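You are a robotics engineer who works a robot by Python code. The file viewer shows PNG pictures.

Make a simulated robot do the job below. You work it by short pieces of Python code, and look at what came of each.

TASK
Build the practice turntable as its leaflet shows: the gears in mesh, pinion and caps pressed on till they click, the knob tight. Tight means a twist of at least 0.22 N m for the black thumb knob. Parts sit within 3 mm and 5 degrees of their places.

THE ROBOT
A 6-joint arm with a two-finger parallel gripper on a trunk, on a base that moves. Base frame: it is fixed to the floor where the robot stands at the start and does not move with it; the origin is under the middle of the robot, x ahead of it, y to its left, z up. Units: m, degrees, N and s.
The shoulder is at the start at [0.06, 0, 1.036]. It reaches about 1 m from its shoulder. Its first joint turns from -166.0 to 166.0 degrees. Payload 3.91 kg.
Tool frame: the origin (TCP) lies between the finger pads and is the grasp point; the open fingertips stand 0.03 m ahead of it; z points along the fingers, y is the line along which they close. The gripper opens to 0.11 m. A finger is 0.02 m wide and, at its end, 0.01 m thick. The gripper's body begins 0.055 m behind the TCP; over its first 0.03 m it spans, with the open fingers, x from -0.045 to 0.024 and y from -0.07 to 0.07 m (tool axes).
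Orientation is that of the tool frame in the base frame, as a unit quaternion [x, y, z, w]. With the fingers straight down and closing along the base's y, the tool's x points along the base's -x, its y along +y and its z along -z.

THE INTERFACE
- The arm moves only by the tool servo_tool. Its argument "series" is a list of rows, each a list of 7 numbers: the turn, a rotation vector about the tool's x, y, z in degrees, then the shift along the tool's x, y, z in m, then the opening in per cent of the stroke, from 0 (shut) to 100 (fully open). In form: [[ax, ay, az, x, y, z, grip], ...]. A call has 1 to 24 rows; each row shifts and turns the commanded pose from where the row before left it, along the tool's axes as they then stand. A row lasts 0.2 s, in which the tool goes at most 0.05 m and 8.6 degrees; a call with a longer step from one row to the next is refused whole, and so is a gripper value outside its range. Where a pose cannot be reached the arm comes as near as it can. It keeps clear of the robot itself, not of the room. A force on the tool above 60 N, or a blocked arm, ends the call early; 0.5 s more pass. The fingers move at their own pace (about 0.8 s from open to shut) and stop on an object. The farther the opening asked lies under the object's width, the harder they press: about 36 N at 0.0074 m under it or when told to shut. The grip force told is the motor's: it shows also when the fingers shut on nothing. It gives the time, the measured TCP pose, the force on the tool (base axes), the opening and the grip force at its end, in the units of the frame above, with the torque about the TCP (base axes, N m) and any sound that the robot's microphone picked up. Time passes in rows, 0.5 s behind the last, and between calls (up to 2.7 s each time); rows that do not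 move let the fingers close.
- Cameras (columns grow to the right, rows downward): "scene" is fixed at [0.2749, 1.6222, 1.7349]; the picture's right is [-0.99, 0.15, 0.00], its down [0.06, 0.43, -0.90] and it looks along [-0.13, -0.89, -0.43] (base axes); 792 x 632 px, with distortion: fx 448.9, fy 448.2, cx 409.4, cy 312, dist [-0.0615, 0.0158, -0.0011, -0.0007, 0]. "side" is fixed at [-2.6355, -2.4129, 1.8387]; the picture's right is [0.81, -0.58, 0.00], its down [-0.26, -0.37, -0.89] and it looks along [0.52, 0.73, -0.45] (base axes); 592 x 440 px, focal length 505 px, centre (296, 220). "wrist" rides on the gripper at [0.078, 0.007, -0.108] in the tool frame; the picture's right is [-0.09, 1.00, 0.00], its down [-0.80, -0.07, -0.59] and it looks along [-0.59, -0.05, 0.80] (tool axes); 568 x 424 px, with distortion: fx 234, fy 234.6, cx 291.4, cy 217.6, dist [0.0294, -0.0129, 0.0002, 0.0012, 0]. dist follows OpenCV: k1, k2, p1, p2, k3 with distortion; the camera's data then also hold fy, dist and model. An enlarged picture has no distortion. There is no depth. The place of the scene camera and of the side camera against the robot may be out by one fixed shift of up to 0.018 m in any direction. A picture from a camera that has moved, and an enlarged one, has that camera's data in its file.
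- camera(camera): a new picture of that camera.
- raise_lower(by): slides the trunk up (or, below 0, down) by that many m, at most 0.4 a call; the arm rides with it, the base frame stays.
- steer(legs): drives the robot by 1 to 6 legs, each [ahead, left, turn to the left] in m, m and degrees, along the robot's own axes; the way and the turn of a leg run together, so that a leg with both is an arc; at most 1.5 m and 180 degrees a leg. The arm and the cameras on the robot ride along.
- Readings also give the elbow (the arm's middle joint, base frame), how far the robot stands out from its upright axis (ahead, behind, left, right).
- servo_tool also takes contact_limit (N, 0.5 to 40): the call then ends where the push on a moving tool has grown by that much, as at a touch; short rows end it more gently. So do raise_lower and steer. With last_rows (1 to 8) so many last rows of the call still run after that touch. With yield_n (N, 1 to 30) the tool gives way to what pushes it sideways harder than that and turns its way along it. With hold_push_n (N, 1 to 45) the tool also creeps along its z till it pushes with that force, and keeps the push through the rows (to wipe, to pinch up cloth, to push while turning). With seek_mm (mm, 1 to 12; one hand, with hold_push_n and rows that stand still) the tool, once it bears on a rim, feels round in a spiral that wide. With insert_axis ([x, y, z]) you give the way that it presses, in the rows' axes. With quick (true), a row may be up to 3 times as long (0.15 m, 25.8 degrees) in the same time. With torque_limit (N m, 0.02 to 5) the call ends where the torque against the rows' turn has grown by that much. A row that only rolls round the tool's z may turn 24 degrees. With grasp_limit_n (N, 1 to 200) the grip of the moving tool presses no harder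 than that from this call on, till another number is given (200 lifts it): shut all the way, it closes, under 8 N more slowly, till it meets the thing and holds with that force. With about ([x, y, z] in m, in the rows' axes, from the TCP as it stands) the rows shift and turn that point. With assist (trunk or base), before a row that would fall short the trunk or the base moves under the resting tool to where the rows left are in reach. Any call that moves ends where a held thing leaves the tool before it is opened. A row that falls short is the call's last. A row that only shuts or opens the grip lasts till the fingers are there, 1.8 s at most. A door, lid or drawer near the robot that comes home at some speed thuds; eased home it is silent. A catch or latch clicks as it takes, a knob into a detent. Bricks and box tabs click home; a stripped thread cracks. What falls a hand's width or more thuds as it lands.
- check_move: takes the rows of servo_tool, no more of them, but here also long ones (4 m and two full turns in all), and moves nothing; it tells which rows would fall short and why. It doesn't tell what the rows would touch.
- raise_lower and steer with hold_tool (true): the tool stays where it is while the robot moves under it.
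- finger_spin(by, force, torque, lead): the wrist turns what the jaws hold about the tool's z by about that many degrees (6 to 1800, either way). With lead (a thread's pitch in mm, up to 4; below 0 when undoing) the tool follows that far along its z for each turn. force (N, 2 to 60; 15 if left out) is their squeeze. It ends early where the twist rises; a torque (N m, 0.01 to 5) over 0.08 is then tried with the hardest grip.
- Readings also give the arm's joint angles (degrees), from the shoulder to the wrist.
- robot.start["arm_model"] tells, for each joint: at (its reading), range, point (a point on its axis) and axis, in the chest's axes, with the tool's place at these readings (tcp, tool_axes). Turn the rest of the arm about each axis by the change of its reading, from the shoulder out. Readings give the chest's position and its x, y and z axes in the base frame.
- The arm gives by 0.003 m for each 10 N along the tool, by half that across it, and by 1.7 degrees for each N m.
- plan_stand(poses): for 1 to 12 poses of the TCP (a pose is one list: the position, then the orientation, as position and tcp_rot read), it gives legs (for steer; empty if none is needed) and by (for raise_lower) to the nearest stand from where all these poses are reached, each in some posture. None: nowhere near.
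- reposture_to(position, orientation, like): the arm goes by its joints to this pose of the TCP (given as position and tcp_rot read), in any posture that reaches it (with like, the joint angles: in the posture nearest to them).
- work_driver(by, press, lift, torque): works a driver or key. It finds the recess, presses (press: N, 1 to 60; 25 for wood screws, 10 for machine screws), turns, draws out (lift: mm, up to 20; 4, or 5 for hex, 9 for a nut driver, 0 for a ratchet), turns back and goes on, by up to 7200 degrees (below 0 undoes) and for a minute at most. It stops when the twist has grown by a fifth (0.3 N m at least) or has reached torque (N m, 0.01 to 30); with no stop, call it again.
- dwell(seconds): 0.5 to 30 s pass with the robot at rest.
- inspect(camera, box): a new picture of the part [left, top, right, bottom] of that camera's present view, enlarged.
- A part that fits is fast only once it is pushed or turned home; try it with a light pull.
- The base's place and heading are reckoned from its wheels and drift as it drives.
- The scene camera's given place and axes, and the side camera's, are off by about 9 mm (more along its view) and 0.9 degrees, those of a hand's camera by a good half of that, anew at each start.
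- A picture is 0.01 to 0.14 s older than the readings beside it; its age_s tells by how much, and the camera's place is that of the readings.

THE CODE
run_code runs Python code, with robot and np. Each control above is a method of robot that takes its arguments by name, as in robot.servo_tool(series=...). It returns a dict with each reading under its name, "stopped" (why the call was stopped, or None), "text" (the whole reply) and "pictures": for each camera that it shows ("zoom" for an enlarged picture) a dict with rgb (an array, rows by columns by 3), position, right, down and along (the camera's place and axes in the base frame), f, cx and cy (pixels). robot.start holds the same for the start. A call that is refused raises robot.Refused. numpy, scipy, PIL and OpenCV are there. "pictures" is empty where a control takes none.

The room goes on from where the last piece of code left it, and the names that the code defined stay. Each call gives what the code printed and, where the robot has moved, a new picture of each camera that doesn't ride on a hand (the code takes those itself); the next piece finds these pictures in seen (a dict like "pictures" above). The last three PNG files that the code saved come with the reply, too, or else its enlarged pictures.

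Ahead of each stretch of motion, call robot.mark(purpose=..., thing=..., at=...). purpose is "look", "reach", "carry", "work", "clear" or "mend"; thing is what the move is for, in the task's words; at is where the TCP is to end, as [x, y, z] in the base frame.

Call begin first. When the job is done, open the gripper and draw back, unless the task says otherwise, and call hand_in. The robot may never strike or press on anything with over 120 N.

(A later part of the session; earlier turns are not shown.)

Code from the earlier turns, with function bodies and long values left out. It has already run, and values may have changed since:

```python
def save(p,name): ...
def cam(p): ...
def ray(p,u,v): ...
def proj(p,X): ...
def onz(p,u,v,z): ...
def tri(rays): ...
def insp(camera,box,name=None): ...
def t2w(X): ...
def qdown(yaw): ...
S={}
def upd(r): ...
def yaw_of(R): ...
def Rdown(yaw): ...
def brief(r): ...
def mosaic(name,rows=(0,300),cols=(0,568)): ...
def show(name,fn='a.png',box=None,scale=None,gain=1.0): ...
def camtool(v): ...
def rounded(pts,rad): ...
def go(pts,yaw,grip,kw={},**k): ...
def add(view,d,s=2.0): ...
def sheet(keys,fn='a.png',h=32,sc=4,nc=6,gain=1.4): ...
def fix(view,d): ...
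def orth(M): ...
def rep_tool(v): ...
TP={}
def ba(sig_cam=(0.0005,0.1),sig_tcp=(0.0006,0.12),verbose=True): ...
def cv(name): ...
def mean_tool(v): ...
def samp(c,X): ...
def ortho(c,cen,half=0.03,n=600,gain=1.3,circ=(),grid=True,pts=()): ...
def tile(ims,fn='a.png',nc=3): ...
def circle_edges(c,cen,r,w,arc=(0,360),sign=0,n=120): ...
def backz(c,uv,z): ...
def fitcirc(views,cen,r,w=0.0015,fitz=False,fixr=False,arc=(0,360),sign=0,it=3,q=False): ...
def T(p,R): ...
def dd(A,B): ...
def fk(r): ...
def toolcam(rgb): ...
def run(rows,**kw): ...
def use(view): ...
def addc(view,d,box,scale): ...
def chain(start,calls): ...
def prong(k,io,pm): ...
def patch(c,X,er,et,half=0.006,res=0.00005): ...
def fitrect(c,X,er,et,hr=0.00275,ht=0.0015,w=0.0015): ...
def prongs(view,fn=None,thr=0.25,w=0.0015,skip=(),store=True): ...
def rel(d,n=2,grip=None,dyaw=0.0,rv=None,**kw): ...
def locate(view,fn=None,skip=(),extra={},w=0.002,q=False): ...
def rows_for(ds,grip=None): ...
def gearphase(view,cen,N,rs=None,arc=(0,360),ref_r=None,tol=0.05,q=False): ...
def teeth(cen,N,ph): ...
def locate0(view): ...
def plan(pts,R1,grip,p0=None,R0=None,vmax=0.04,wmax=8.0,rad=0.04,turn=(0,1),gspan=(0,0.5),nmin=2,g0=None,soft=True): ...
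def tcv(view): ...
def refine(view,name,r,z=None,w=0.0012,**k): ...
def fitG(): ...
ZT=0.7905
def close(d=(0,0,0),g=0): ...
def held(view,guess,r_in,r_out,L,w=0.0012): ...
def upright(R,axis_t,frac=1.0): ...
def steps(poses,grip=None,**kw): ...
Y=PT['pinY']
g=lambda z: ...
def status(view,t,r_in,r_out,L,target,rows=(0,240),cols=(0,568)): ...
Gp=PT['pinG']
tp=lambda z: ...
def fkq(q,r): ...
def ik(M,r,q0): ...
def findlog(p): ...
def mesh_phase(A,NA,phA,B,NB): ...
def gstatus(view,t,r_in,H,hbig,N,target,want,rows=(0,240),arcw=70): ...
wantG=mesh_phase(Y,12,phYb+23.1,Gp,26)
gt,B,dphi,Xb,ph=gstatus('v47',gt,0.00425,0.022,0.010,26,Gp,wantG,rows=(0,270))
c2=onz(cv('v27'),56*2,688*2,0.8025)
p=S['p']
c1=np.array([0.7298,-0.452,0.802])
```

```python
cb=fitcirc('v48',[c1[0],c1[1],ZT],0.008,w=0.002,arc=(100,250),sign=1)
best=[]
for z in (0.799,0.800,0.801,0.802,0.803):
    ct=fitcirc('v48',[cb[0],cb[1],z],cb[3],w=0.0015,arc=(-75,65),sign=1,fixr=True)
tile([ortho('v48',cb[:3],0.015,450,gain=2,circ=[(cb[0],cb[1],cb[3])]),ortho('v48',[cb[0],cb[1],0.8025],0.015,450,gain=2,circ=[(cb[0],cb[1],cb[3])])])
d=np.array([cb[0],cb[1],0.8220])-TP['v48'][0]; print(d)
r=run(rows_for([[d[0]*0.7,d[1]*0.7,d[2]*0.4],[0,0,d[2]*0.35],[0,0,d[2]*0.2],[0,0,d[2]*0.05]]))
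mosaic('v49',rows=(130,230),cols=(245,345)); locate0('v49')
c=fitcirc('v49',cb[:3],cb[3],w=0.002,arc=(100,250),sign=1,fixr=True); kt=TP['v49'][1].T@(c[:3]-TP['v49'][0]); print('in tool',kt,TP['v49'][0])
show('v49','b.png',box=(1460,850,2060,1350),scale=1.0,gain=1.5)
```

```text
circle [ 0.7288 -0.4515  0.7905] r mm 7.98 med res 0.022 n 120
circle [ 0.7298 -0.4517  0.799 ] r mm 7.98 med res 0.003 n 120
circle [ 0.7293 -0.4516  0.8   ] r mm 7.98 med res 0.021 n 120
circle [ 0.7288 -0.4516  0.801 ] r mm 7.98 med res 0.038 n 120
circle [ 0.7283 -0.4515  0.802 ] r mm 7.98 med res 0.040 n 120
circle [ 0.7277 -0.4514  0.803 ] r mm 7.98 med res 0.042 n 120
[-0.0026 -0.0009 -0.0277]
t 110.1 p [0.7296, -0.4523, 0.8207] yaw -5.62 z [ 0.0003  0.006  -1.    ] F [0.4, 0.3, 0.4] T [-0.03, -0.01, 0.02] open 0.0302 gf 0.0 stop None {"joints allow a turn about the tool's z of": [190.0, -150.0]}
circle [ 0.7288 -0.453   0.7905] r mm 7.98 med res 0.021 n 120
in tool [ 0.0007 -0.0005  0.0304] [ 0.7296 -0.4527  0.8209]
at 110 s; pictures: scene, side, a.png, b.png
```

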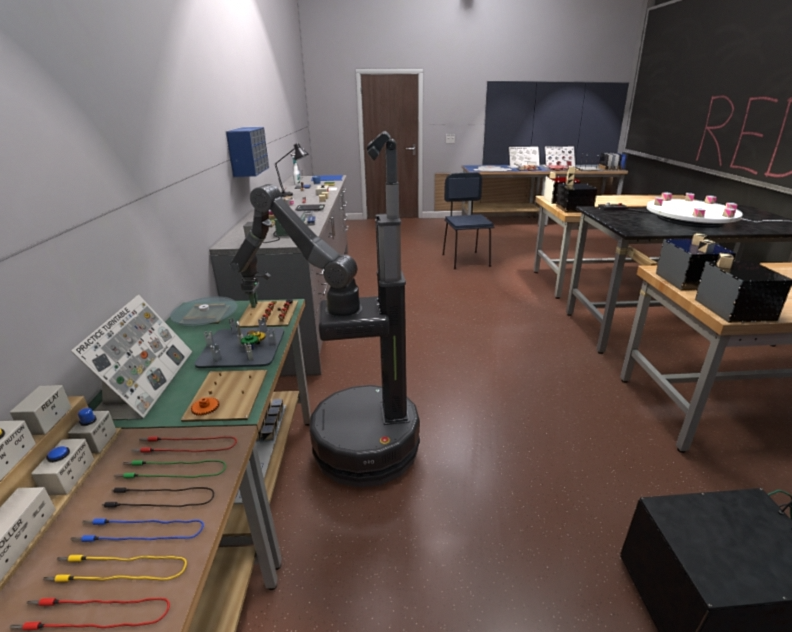

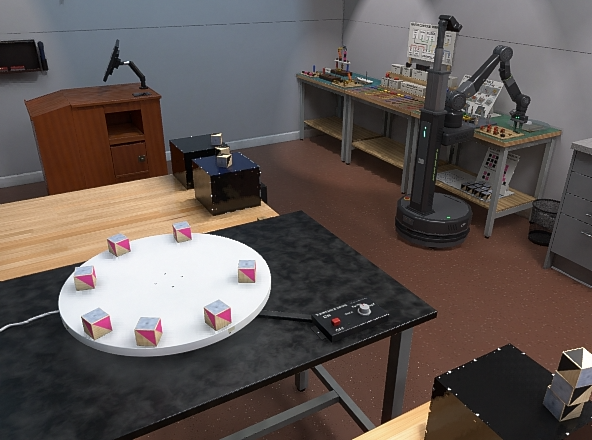

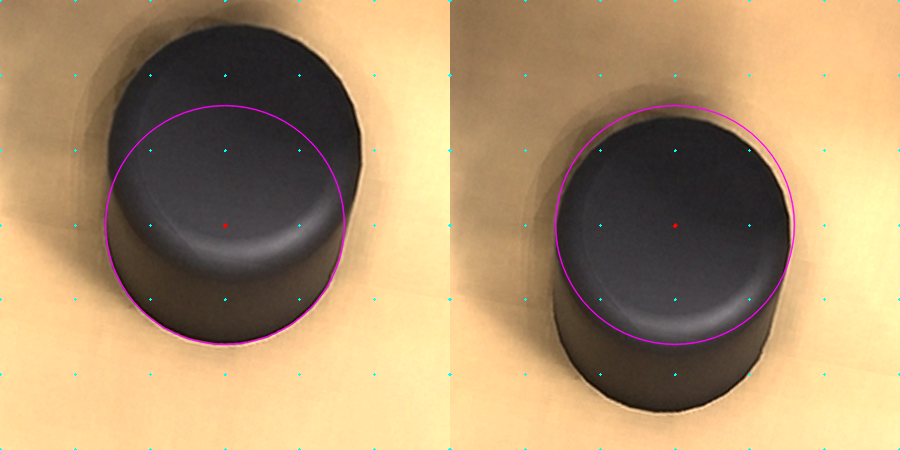

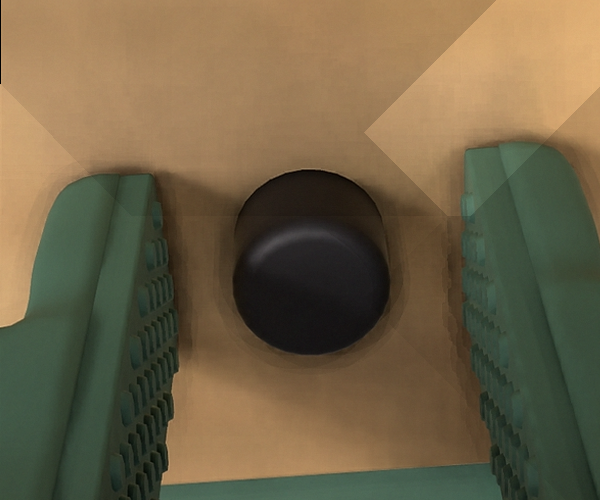

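```python
def heldcap(view,b,w=0.0012):
    c=tcv(view)
    a=fitcirc(c,b,0.00798,w=w,arc=(-65,65),fixr=True,q=True); t=fitcirc(c,a[:3]-[0,0,0.0105],0.00798,w=0.0008,arc=(120,240),fixr=True,q=True)
    print('cap bottom',np.round(a[:3]*1000,2),'top',np.round(t[:3]*1000,2)); return a[:3]
r=close((0.0005,-0.0004,-0.001)); assert 0.012<r['opening']<0.017
mosaic('v50',rows=(130,230),cols=(245,345)); locate0('v50')
kb=heldcap('v50',np.array([0,0,TP['v50'][0][2]-ZT]))
p=S['p']
robot.mark(purpose='carry',thing='cap',at=[Y[0],Y[1],0.875])
r=go([[p[0],p[1],0.875],[0.69,-0.25,0.925],[Y[0],Y[1],0.925],[Y[0],Y[1],0.889]],-6,0,rad=0.035)
def cstatus(view,b,target,rows=(0,240)):
    mosaic(view,rows=rows); locate(view); P,R=TP[view]; b=heldcap(view,b,0.0006); B=P+R@b
    print('bottom',B,'off mm',np.round((B-target)*1000,2)); return b,B
kb2,B=cstatus('v51',kb,Y); show('v51')
```

```text
t 110.9 p [0.7285, -0.4538, 0.822] yaw -5.62 z [ 0.0003  0.006  -1.    ] F [0.0, 0.3, 0.4] T [0.0, 0.0, 0.02] open 0.0147 gf 35.8 stop None {"joints allow a turn about the tool's z of": [190.0, -150.0]}
cap bottom [ 0.28 -0.03 31.05] top [ 0.44 -0.09 20.55]
t 115.1 p [0.659, -0.0613, 0.8894] yaw -6.19 z [-0.0002 -0.004  -1.    ] F [-0.3, -0.1, 0.3] T [0.03, 0.01, 0.01] open 0.0147 gf 36.1 stop None {"joints allow a turn about the tool's z of": [130.0, -210.0]}
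 rows 16 miss mm [1.7 2.3 0.4]
v51 n 12 corr [ 0.01  0.14  0.82 -0.07  0.01 -0.1 ] res px med 0.61 max 1.68 P [ 0.6586 -0.0616  0.8898] yaw -6.29 z [-0.0008 -0.0051 -1.    ]
cap bottom [ 0.19 -0.02 31.05] top [ 0.34  0.01 20.55]
bottom [ 0.6584 -0.0618  0.8588] off mm [1.05 1.79 8.14]
at 115 s; pictures: scene, side, a.png
```

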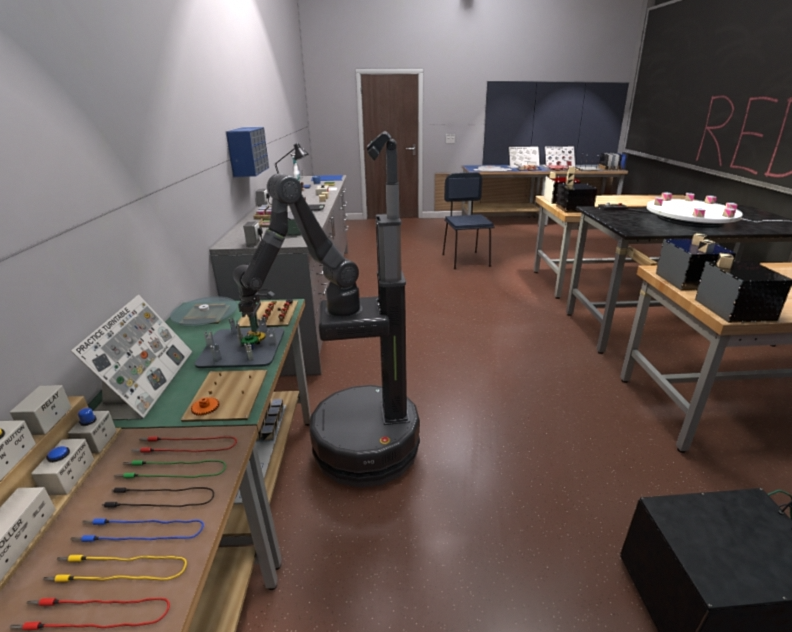

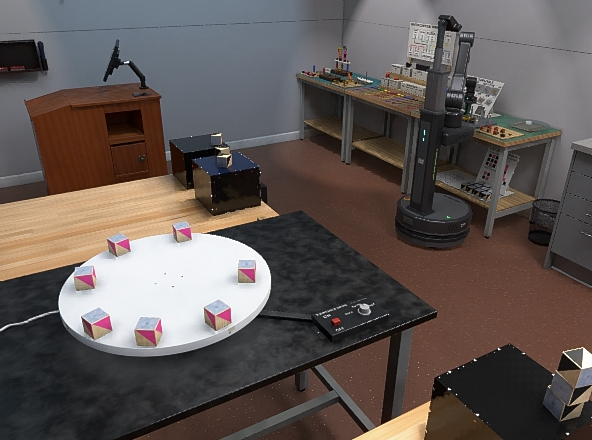

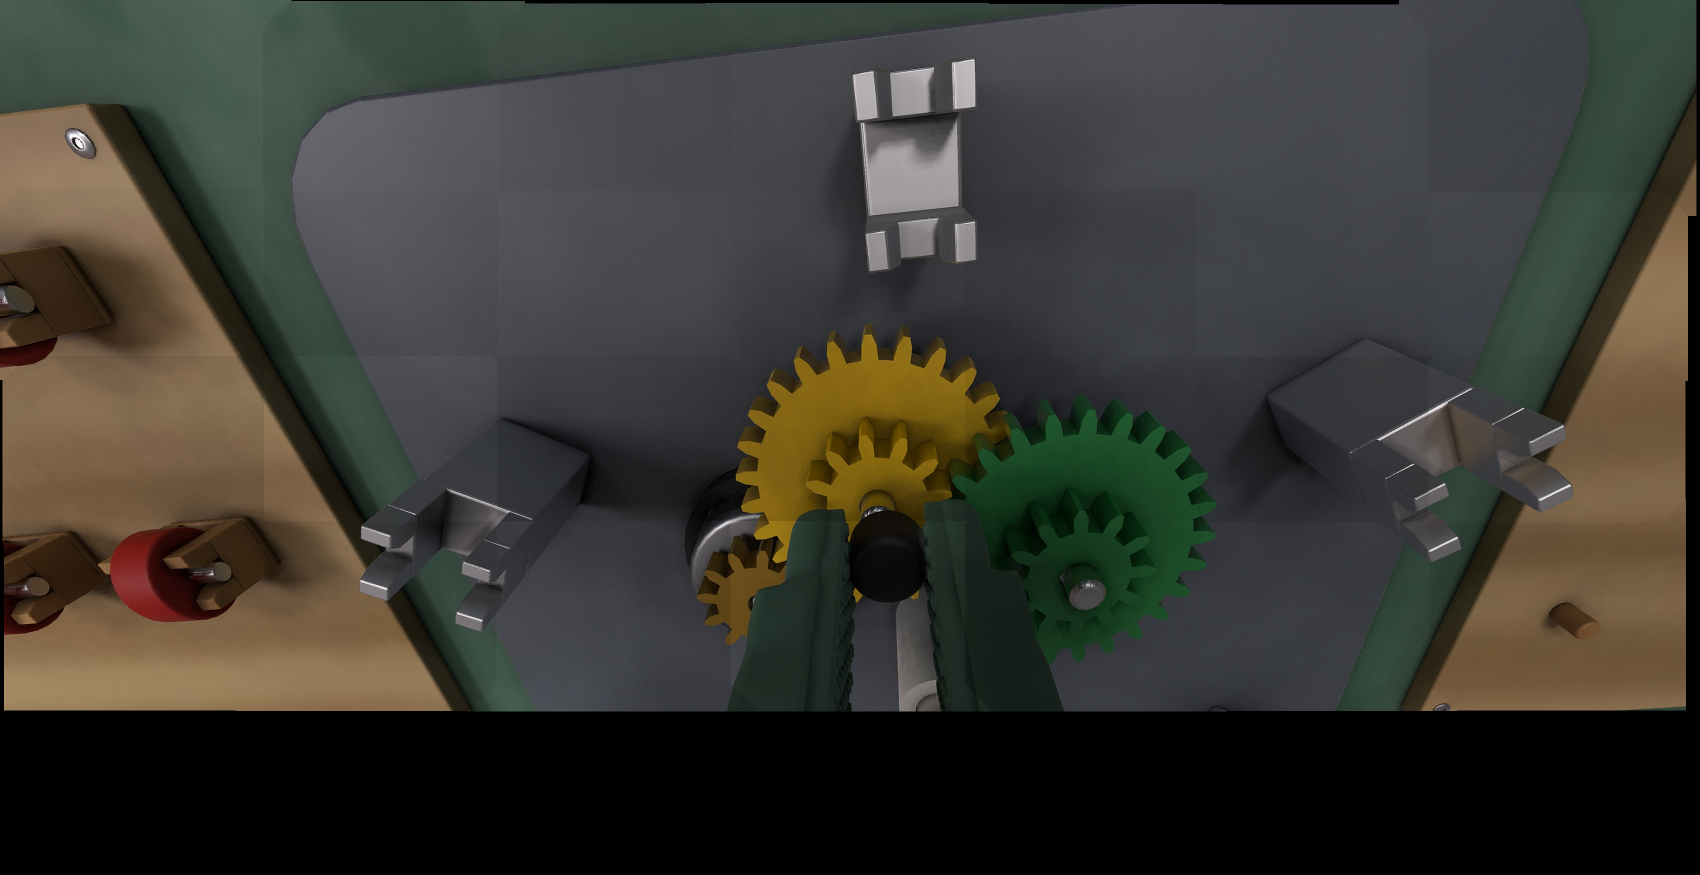

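```python
r=run(rows_for([[-0.0010,-0.0014,-0.003],[0,0,-0.003],[0,0,-0.002],[0,0,-0.002],[0,0,-0.002]]),contact_limit=5)
kb2,B=cstatus('v52',kb2,Y); show('v52',box=(1460,850,2060,1350),scale=1.0,gain=1.8)
```

```text
t 116.5 p [0.6575, -0.0625, 0.8779] yaw -6.31 z [-0.0023 -0.0059 -1.    ] F [0.2, -1.0, 0.0] T [-0.08, 0.04, -0.03] open 0.0147 gf 36.0 stop None {"joints allow a turn about the tool's z of": [130.0, -210.0]}
v52 n 12 corr [ 0.44  0.19  0.38 -0.01  0.01 -0.03] res px med 0.73 max 1.79 P [ 0.6577 -0.0629  0.8779] yaw -6.33 z [-0.0018 -0.0069 -1.    ]
cap bottom [ 0.2  -0.03 31.05] top [ 0.3  -0.01 20.55]
bottom [ 0.6574 -0.0631  0.8469] off mm [ 0.1   0.48 -3.76]
at 117 s; pictures: scene, side, a.png
```

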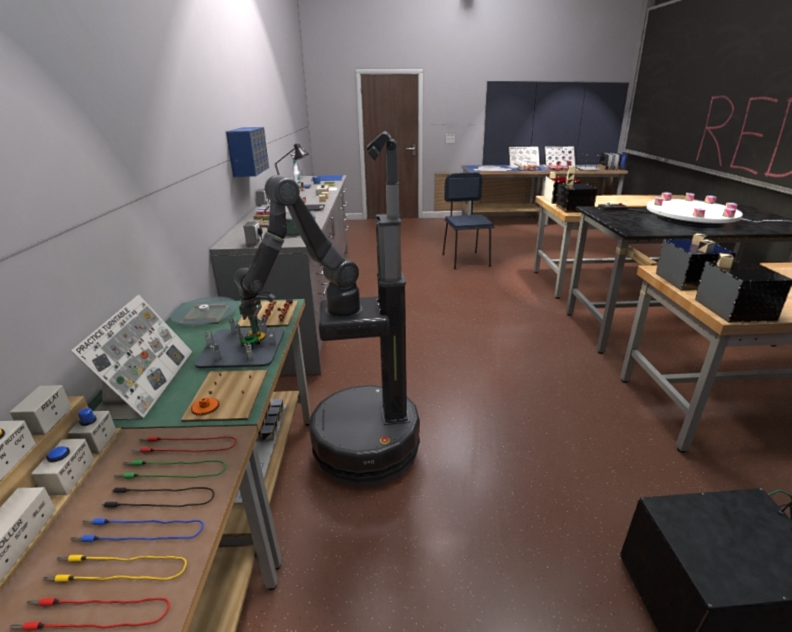

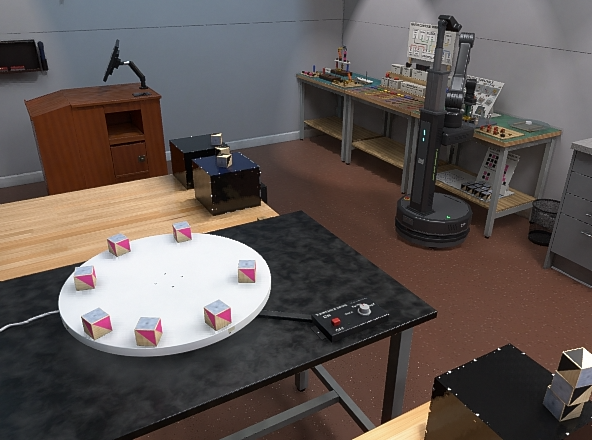

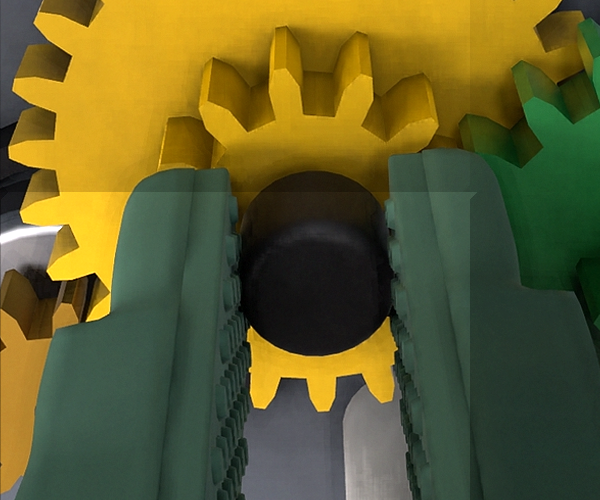

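```python
robot.mark(purpose='work',thing='cap',at=[Y[0],Y[1],0.874])
r=run(rows_for([[-0.0002,-0.0003,-0.002]]+[[0,0,-0.002]]*5),contact_limit=14)
kb3,B=cstatus('v53',kb2,Y); show('v53',box=(1460,850,2060,1350),scale=1.0,gain=1.8)
```

```text
t 118.0 p [0.657, -0.0633, 0.8728] yaw -6.31 z [-0.0023 -0.0059 -1.    ] F [-1.6, -3.0, -2.2] T [0.0, 0.03, -0.01] open 0.0147 gf 35.6 stop stopped in row 5: the force on the tool changed by as much as was asked; the commanded pose now lies on the row's line, as far along as the tool got {"joints allow a turn about the tool's z of": [130.0, -210.0], 'heard': 'snap', 'stopped in row 5': "the force on the tool changed by as much as was asked; the commanded pose now lies on the row's line, as far along as the tool got"}
v53 n 12 corr [ 0.2   0.04  0.34 -0.05  0.02 -0.02] res px med 0.59 max 2.17 P [ 0.6574 -0.0633  0.8743] yaw -6.29 z [-0.0015 -0.0071 -1.    ]
cap bottom [ 0.19 -0.03 31.05] top [ 0.3  -0.01 20.55]
bottom [ 0.6572 -0.0635  0.8433] off mm [-0.12  0.06 -7.33]
at 118 s; pictures: scene, side, a.png
```

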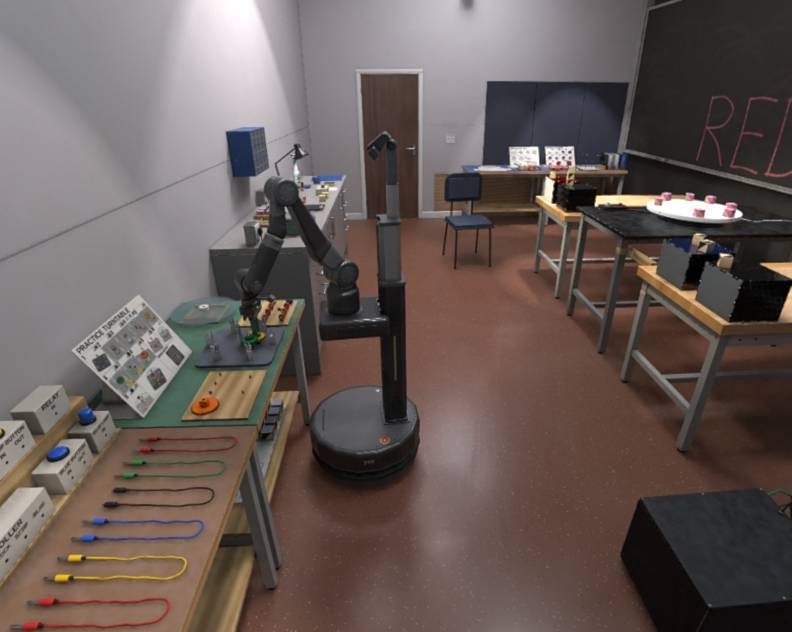

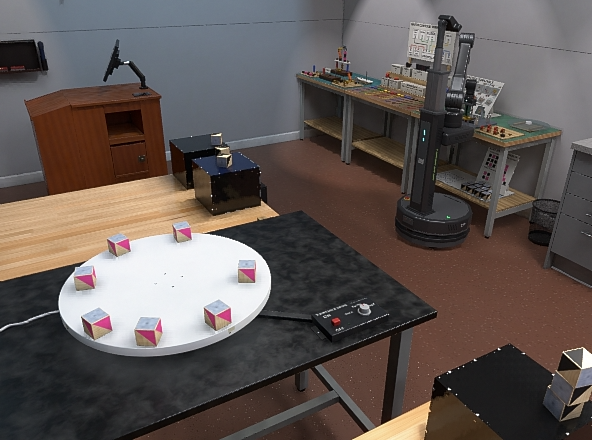

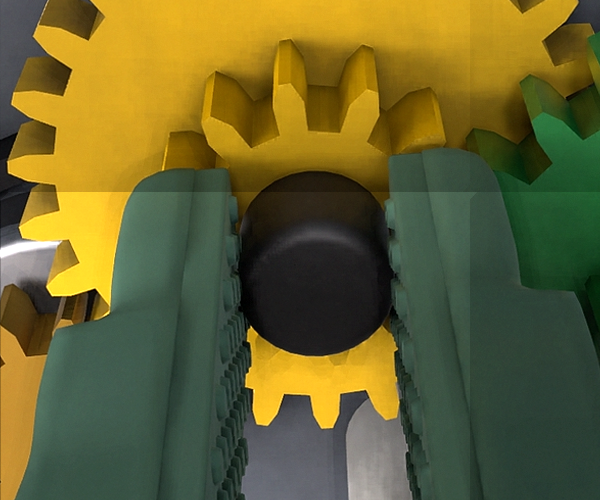

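```python
r=run(rows_for([[0,0,0.001],[0,0,0],[0,0,0]]))
mosaic('v54',rows=(130,230),cols=(245,345)); show('v54',box=(1460,850,2060,1350),scale=1.0,gain=1.8)
```

```text
t 118.6 p [0.657, -0.0633, 0.8728] yaw -6.31 z [-0.0003 -0.006  -1.    ] F [0.3, -2.3, -4.4] T [-0.04, -0.02, -0.03] open 0.0147 gf 36.5 stop None {'mean force': [0.46, -2.71, -3.87], "joints allow a turn about the tool's z of": [130.0, -210.0]}
at 119 s; pictures: scene, side, a.png
```

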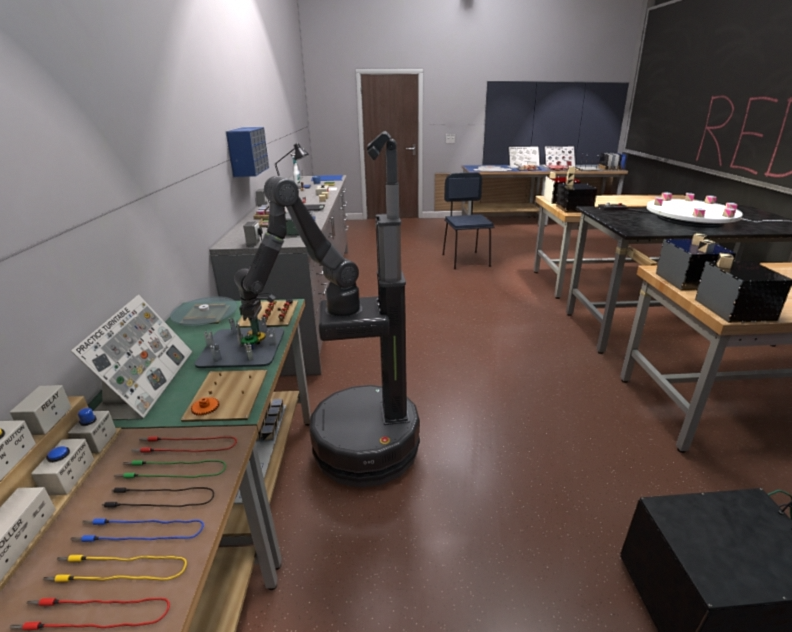

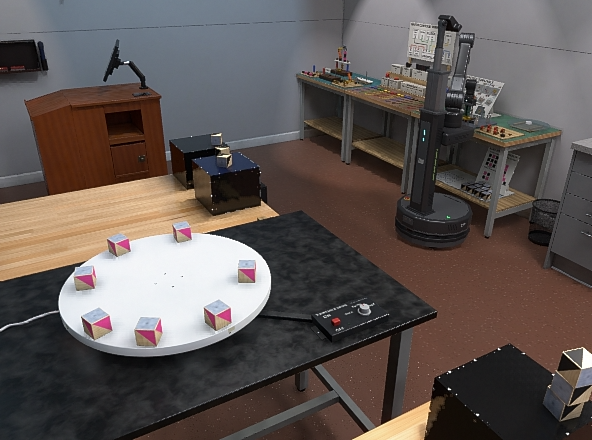

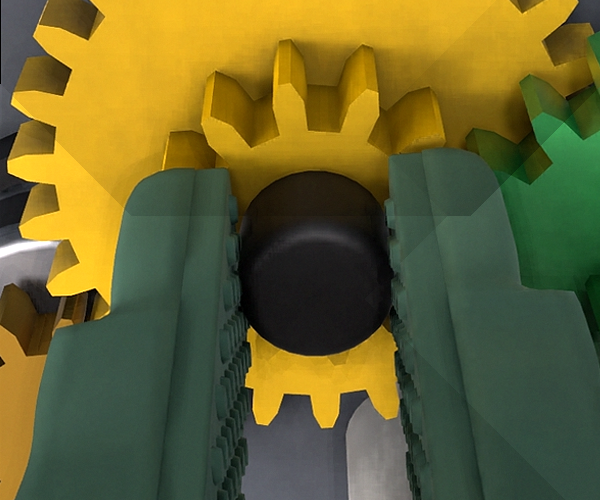

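```python
robot.mark(purpose='clear',thing='cap',at=[Y[0],Y[1],0.92])
run([[0,0,0,0,0,0,23]])
p=S['p']; c2=np.array([0.603,-0.383,ZT])
robot.mark(purpose='reach',thing='cap',at=[c2[0],c2[1],0.822])
r=go([[p[0],p[1],0.925],[0.635,-0.19,0.925],[c2[0],c2[1],0.905],[c2[0],c2[1],0.868]],-6,25,rad=0.03,gspan=(0.3,1))
mosaic('v55',rows=(0,270)); locate0('v55'); show('v55')
```

```text
t 119.8 p [0.6567, -0.0632, 0.8743] yaw -6.42 z [-0.0022 -0.0039 -1.    ] F [0.5, 0.1, -0.5] T [0.03, 0.02, -0.02] open 0.0258 gf 0.0 stop None {'mean force': [0.67, -0.33, -0.63], "joints allow a turn about the tool's z of": [130.0, -210.0]}
t 123.7 p [0.6059, -0.383, 0.8678] yaw -5.96 z [ 0.0038 -0.0042 -1.    ] F [-0.1, -0.5, 0.4] T [-0.02, -0.01, -0.01] open 0.0278 gf 0.1 stop None {"joints allow a turn about the tool's z of": [180.0, -160.0]}
 rows 14 miss mm [ 2.9  0.  -0.2]
at 124 s; pictures: scene, side, a.png
```

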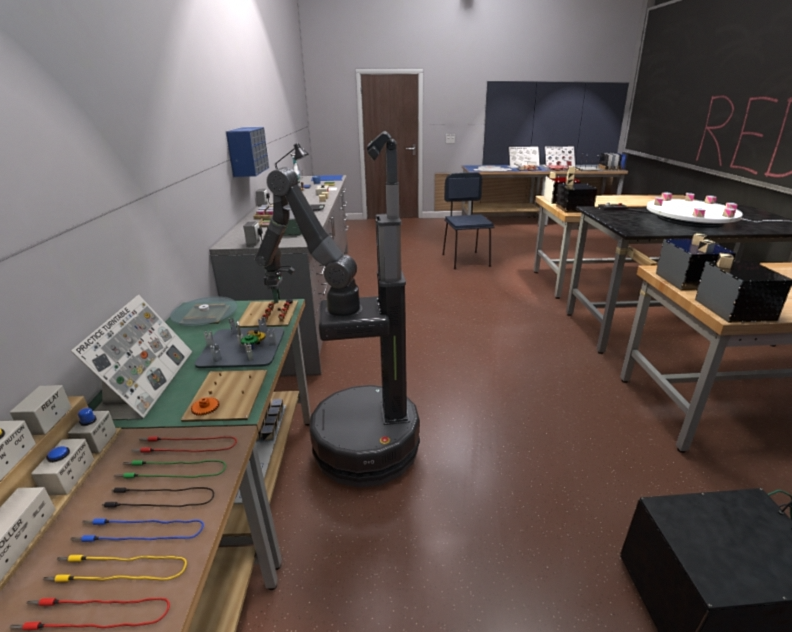

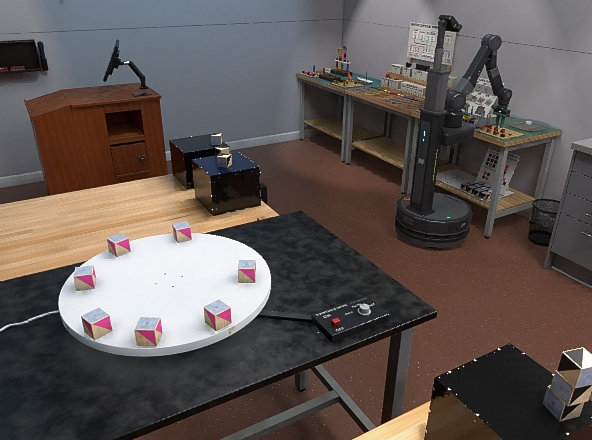

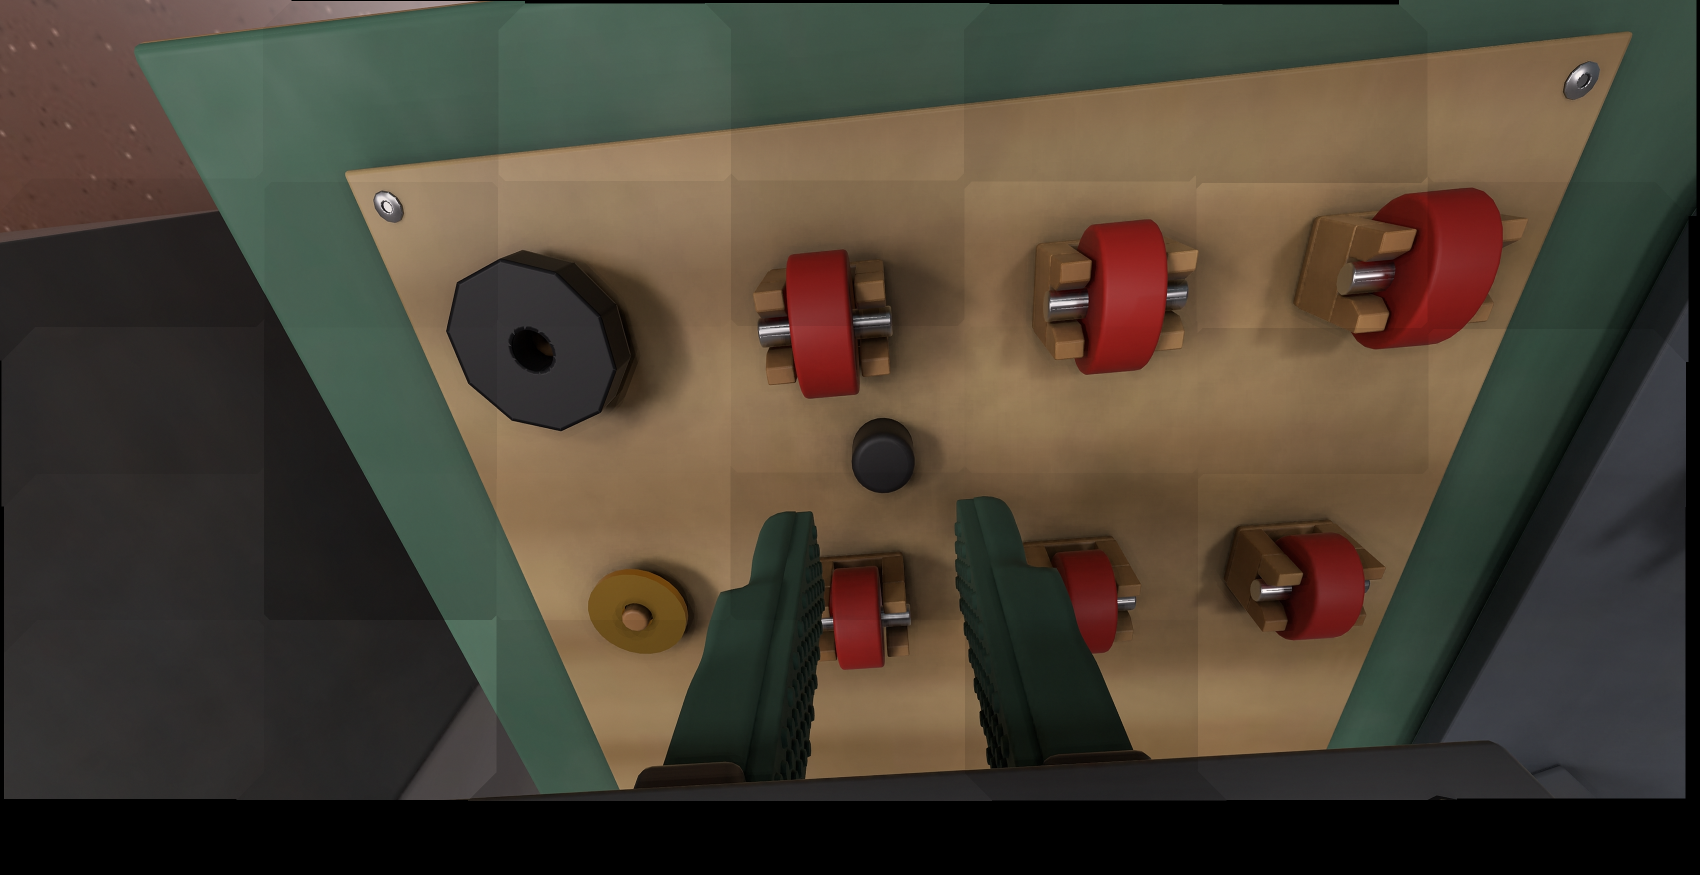

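```python
add('v55',dict(sB1=(1581,80),sB3=(388.5,206)))
locate('v55')
g0=onz(cv('v55'),883*2,450*2,ZT); cb=fitcirc('v55',g0,0.00798,w=0.002,arc=(100,250),sign=1,fixr=True)
d=np.array([cb[0],cb[1],0.8225])-TP['v55'][0]; print(d); assert np.linalg.norm(d[:2])<0.008
r=run(rows_for([[d[0]*0.8,d[1]*0.8,d[2]*0.25],[0,0,d[2]*0.35],[0,0,d[2]*0.25],[0,0,d[2]*0.12],[0,0,d[2]*0.03]]))
mosaic('v56',rows=(130,230),cols=(245,345)); locate0('v56')
c=fitcirc('v56',cb[:3],cb[3],w=0.002,arc=(120,230),sign=1,fixr=True); kt=TP['v56'][1].T@(c[:3]-TP['v56'][0]); print('in tool',kt,TP['v56'][0])
show('v56','b.png',box=(1460,850,2060,1350),scale=1.0,gain=1.5)
```

```text
v55 n 1 corr [ 0.17  0.2   0.17  0.03 -0.   -0.02] res px med 0.18 max 0.19 P [ 0.6063 -0.3832  0.868 ] yaw -5.93 z [ 0.005  -0.0016 -1.    ]
circle [ 0.6031 -0.3831  0.7905] r mm 7.98 med res 0.020 n 120
[-0.0032  0.0002 -0.0456]
t 125.0 p [0.6026, -0.3821, 0.8232] yaw -5.96 z [ 0.0038 -0.0042 -1.    ] F [0.4, 0.9, 0.0] T [0.01, 0.01, 0.02] open 0.0278 gf 0.0 stop None {"joints allow a turn about the tool's z of": [180.0, -160.0]}
circle [ 0.6029 -0.3835  0.7905] r mm 7.98 med res 0.018 n 120
in tool [-0.0001 -0.001   0.0327] [ 0.6028 -0.3823  0.8231]
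at 125 s; pictures: scene, side, b.png
```

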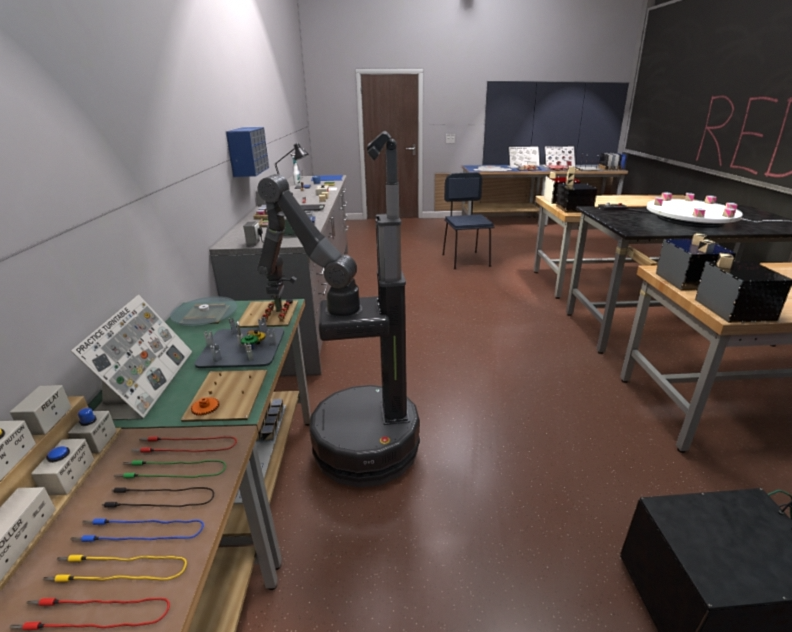

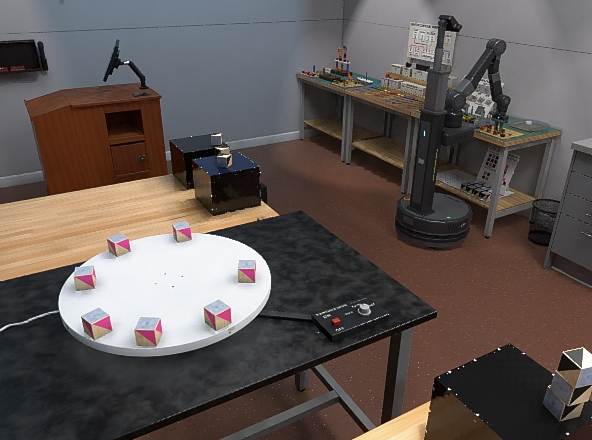

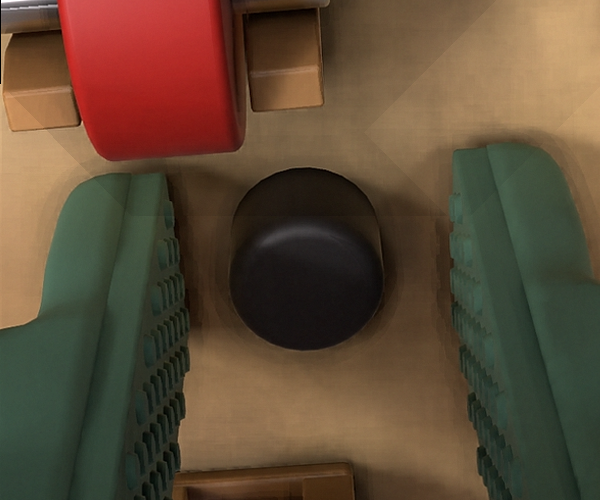

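```python
r=close((0,-0.0008,0.0008)); assert 0.012<r['opening']<0.017
mosaic('v57',rows=(130,230),cols=(245,345)); locate0('v57')
kb=heldcap('v57',np.array([0,0,TP['v57'][0][2]-ZT]))
p=S['p']
robot.mark(purpose='carry',thing='cap',at=[Gp[0],Gp[1],0.886])
r=go([[p[0],p[1],0.90],[0.635,-0.2,0.93],[Gp[0],Gp[1],0.93],[Gp[0],Gp[1],0.90]],-6,0,rad=0.03)
kb2,B=cstatus('v58',kb,Gp); show('v58')
```

```text
t 125.7 p [0.6023, -0.3824, 0.8227] yaw -5.96 z [ 0.0039 -0.0022 -1.    ] F [-0.3, 0.9, 0.5] T [0.0, -0.05, 0.01] open 0.0152 gf 35.4 stop None {"joints allow a turn about the tool's z of": [180.0, -160.0]}
cap bottom [-0.64  0.04 32.16] top [-0.52  0.01 21.66]
t 129.6 p [0.6776, -0.0222, 0.9012] yaw -5.96 z [ 0.0002  0.004  -1.    ] F [-0.1, 1.3, 0.5] T [0.01, 0.01, 0.0] open 0.0152 gf 36.6 stop None {"joints allow a turn about the tool's z of": [130.0, -210.0]}
 rows 15 miss mm [-0.6 -1.6  1.2]
v58 n 10 corr [ 0.16 -0.11  0.48 -0.01  0.01 -0.04] res px med 0.34 max 1.19 P [ 0.6776 -0.023   0.9017] yaw -5.97 z [ 0.      0.0032 -1.    ]
cap bottom [-0.76  0.02 32.16] top [-0.59 -0.01 21.66]
bottom [ 0.6783 -0.0229  0.8696] off mm [ 0.14 -2.3   7.52]
at 130 s; pictures: scene, side, a.png
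```

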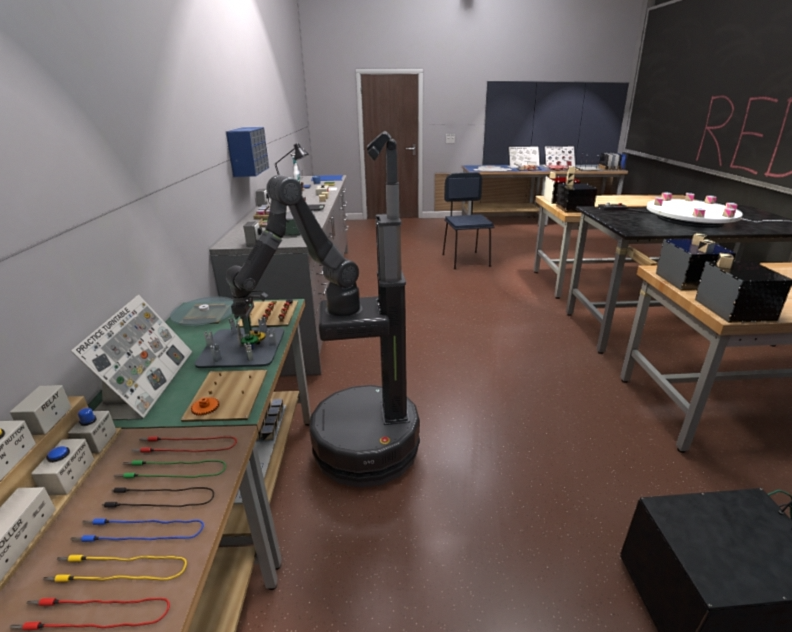

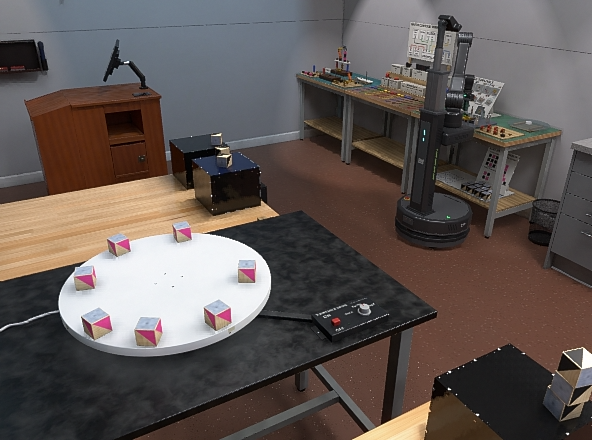

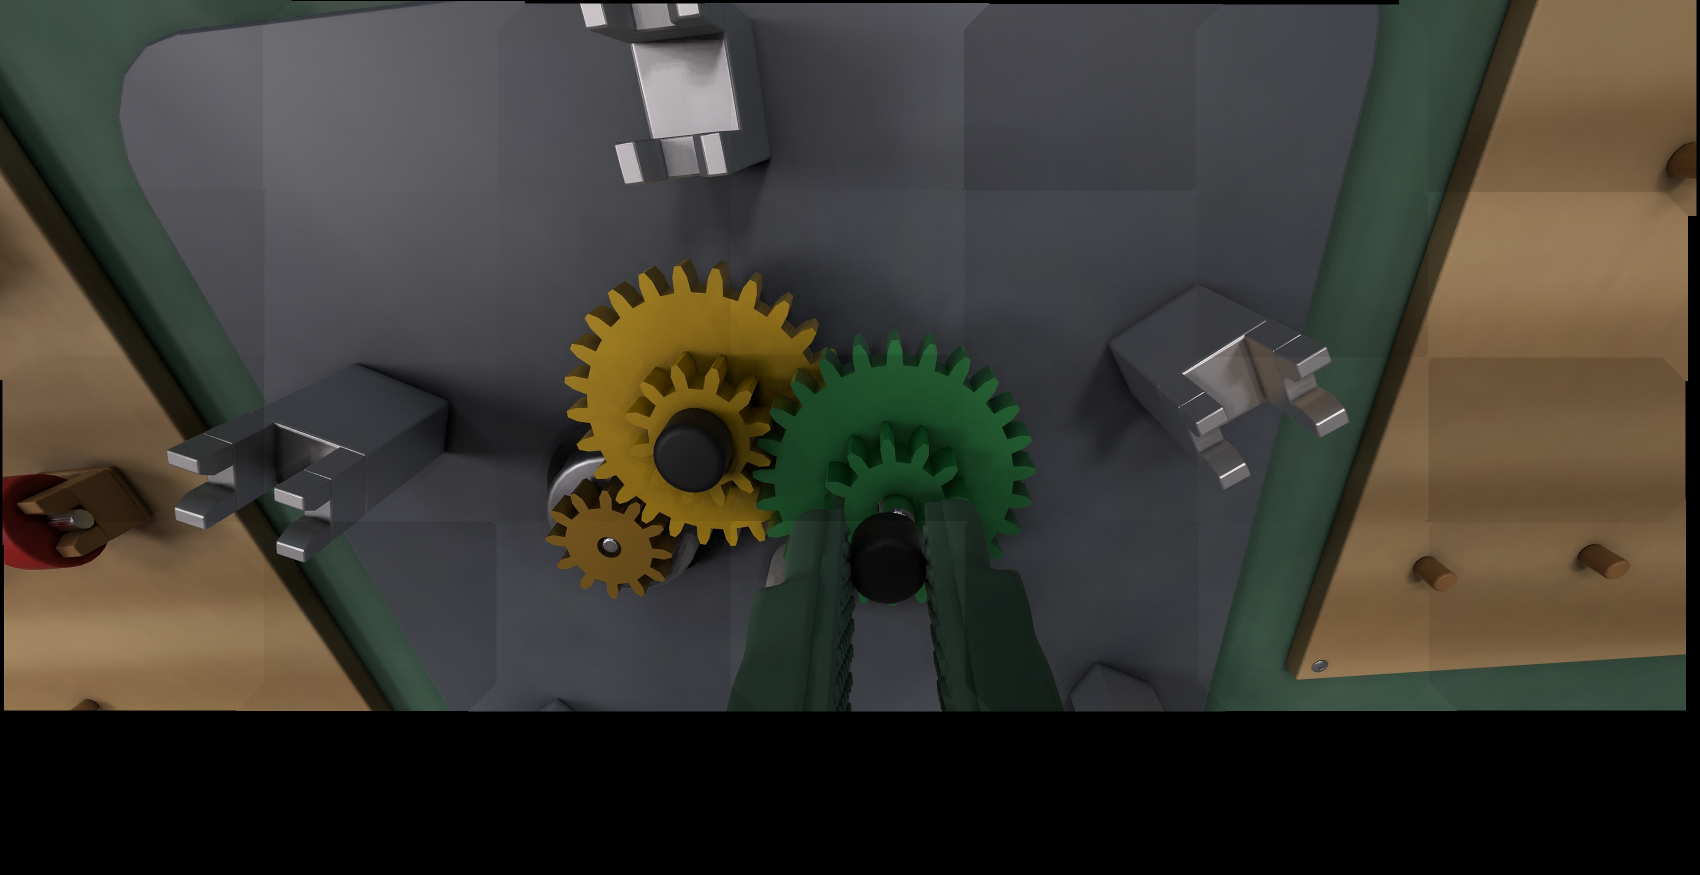

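```python
r=run(rows_for([[-0.0002,0.0019,-0.003],[0,0,-0.0025],[0,0,-0.002],[0,0,-0.002],[0,0,-0.002]]),contact_limit=5)
kb2,B=cstatus('v59',kb2,Gp); show('v59',box=(1460,850,2060,1350),scale=1.0,gain=1.8)
```

```text
t 131.3 p [0.6759, -0.0199, 0.8916] yaw -5.96 z [-0.0001 -0.002  -1.    ] F [1.7, -2.1, 0.1] T [-0.05, -0.03, 0.02] open 0.0152 gf 35.7 stop stopped in row 5: the force on the tool changed by as much as was asked; the commanded pose now lies on the row's line, as far along as the tool got {"joints allow a turn about the tool's z of": [130.0, -210.0], 'stopped in row 5': "the force on the tool changed by as much as was asked; the commanded pose now lies on the row's line, as far along as the tool got"}
v59 n 10 corr [ 0.67 -0.37  0.18  0.02 -0.01 -0.05] res px med 0.37 max 1.61 P [ 0.6769 -0.0199  0.8925] yaw -5.94 z [ 0.001   0.0001 -1.    ]
cap bottom [-0.75  0.02 32.16] top [-0.61 -0.01 21.66]
bottom [ 0.6777 -0.02    0.8603] off mm [-0.49  0.65 -1.71]
at 131 s; pictures: scene, side, a.png
```

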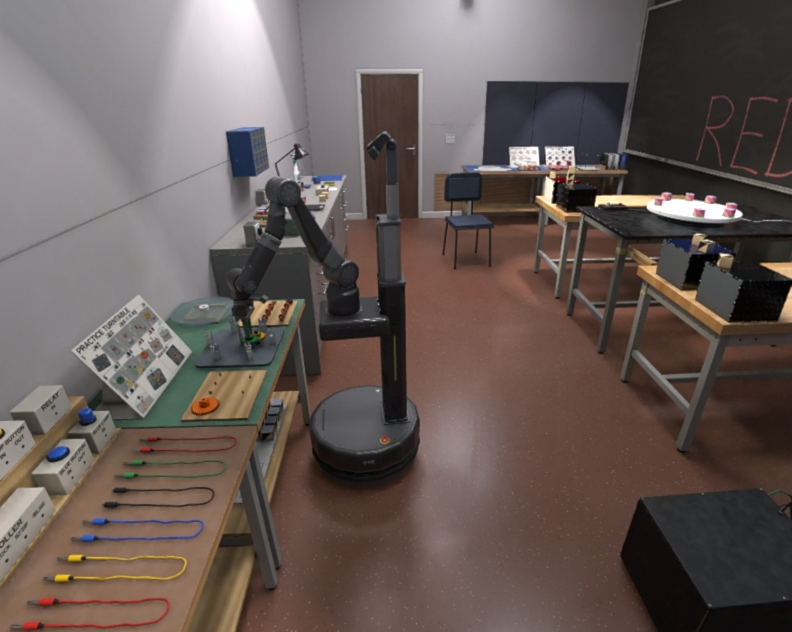

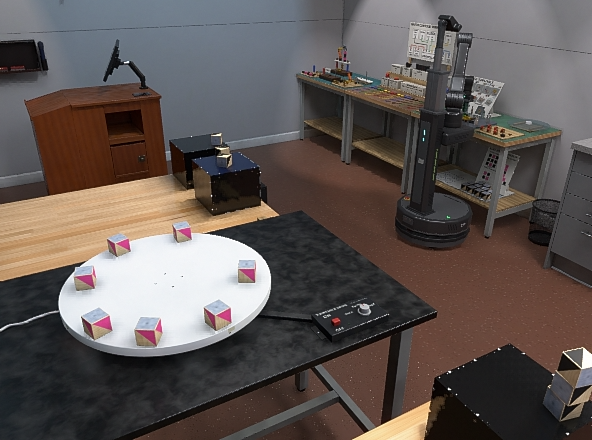

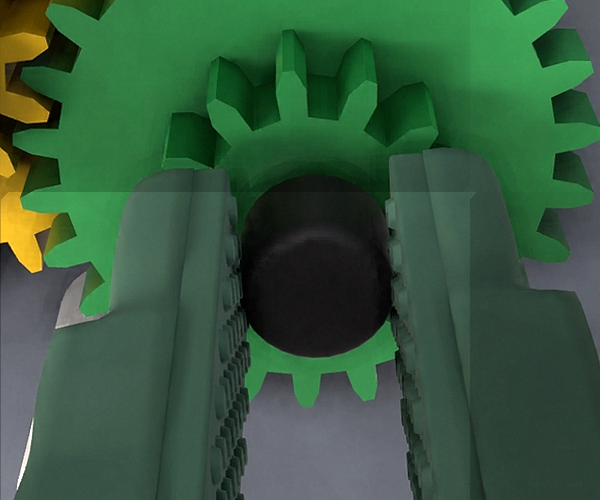

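```python
robot.mark(purpose='work',thing='cap',at=[Gp[0],Gp[1],0.886])
r=run(rows_for([[0.0006,-0.0009,-0.0005]]+[[0,0,-0.002]]*6),contact_limit=14)
kb3,B=cstatus('v60',kb2,Gp); show('v60',box=(1460,850,2060,1350),scale=1.0,gain=1.8)
```

```text
t 133.4 p [0.6773, -0.0207, 0.886] yaw -6.07 z [ 0.0003  0.006  -1.    ] F [-1.4, 0.2, 2.1] T [-0.04, 0.04, 0.0] open 0.0152 gf 36.3 stop stopped in row 7: the force on the tool changed by as much as was asked; the commanded pose now lies on the row's line, as far along as the tool got {"joints allow a turn about the tool's z of": [130.0, -210.0], 'heard': 'snap', 'stopped in row 7': "the force on the tool changed by as much as was asked; the commanded pose now lies on the row's line, as far along as the tool got"}
v60 n 10 corr [ 0.14  0.05  0.27 -0.08  0.01 -0.02] res px med 0.40 max 1.86 P [ 0.6773 -0.0205  0.8866] yaw -6.00 z [-0.0002  0.003  -1.    ]
cap bottom [-0.75  0.02 32.16] top [-0.6   0.   21.66]
bottom [ 0.678  -0.0205  0.8544] off mm [-0.18  0.14 -7.61]
at 133 s; pictures: scene, side, a.png
```

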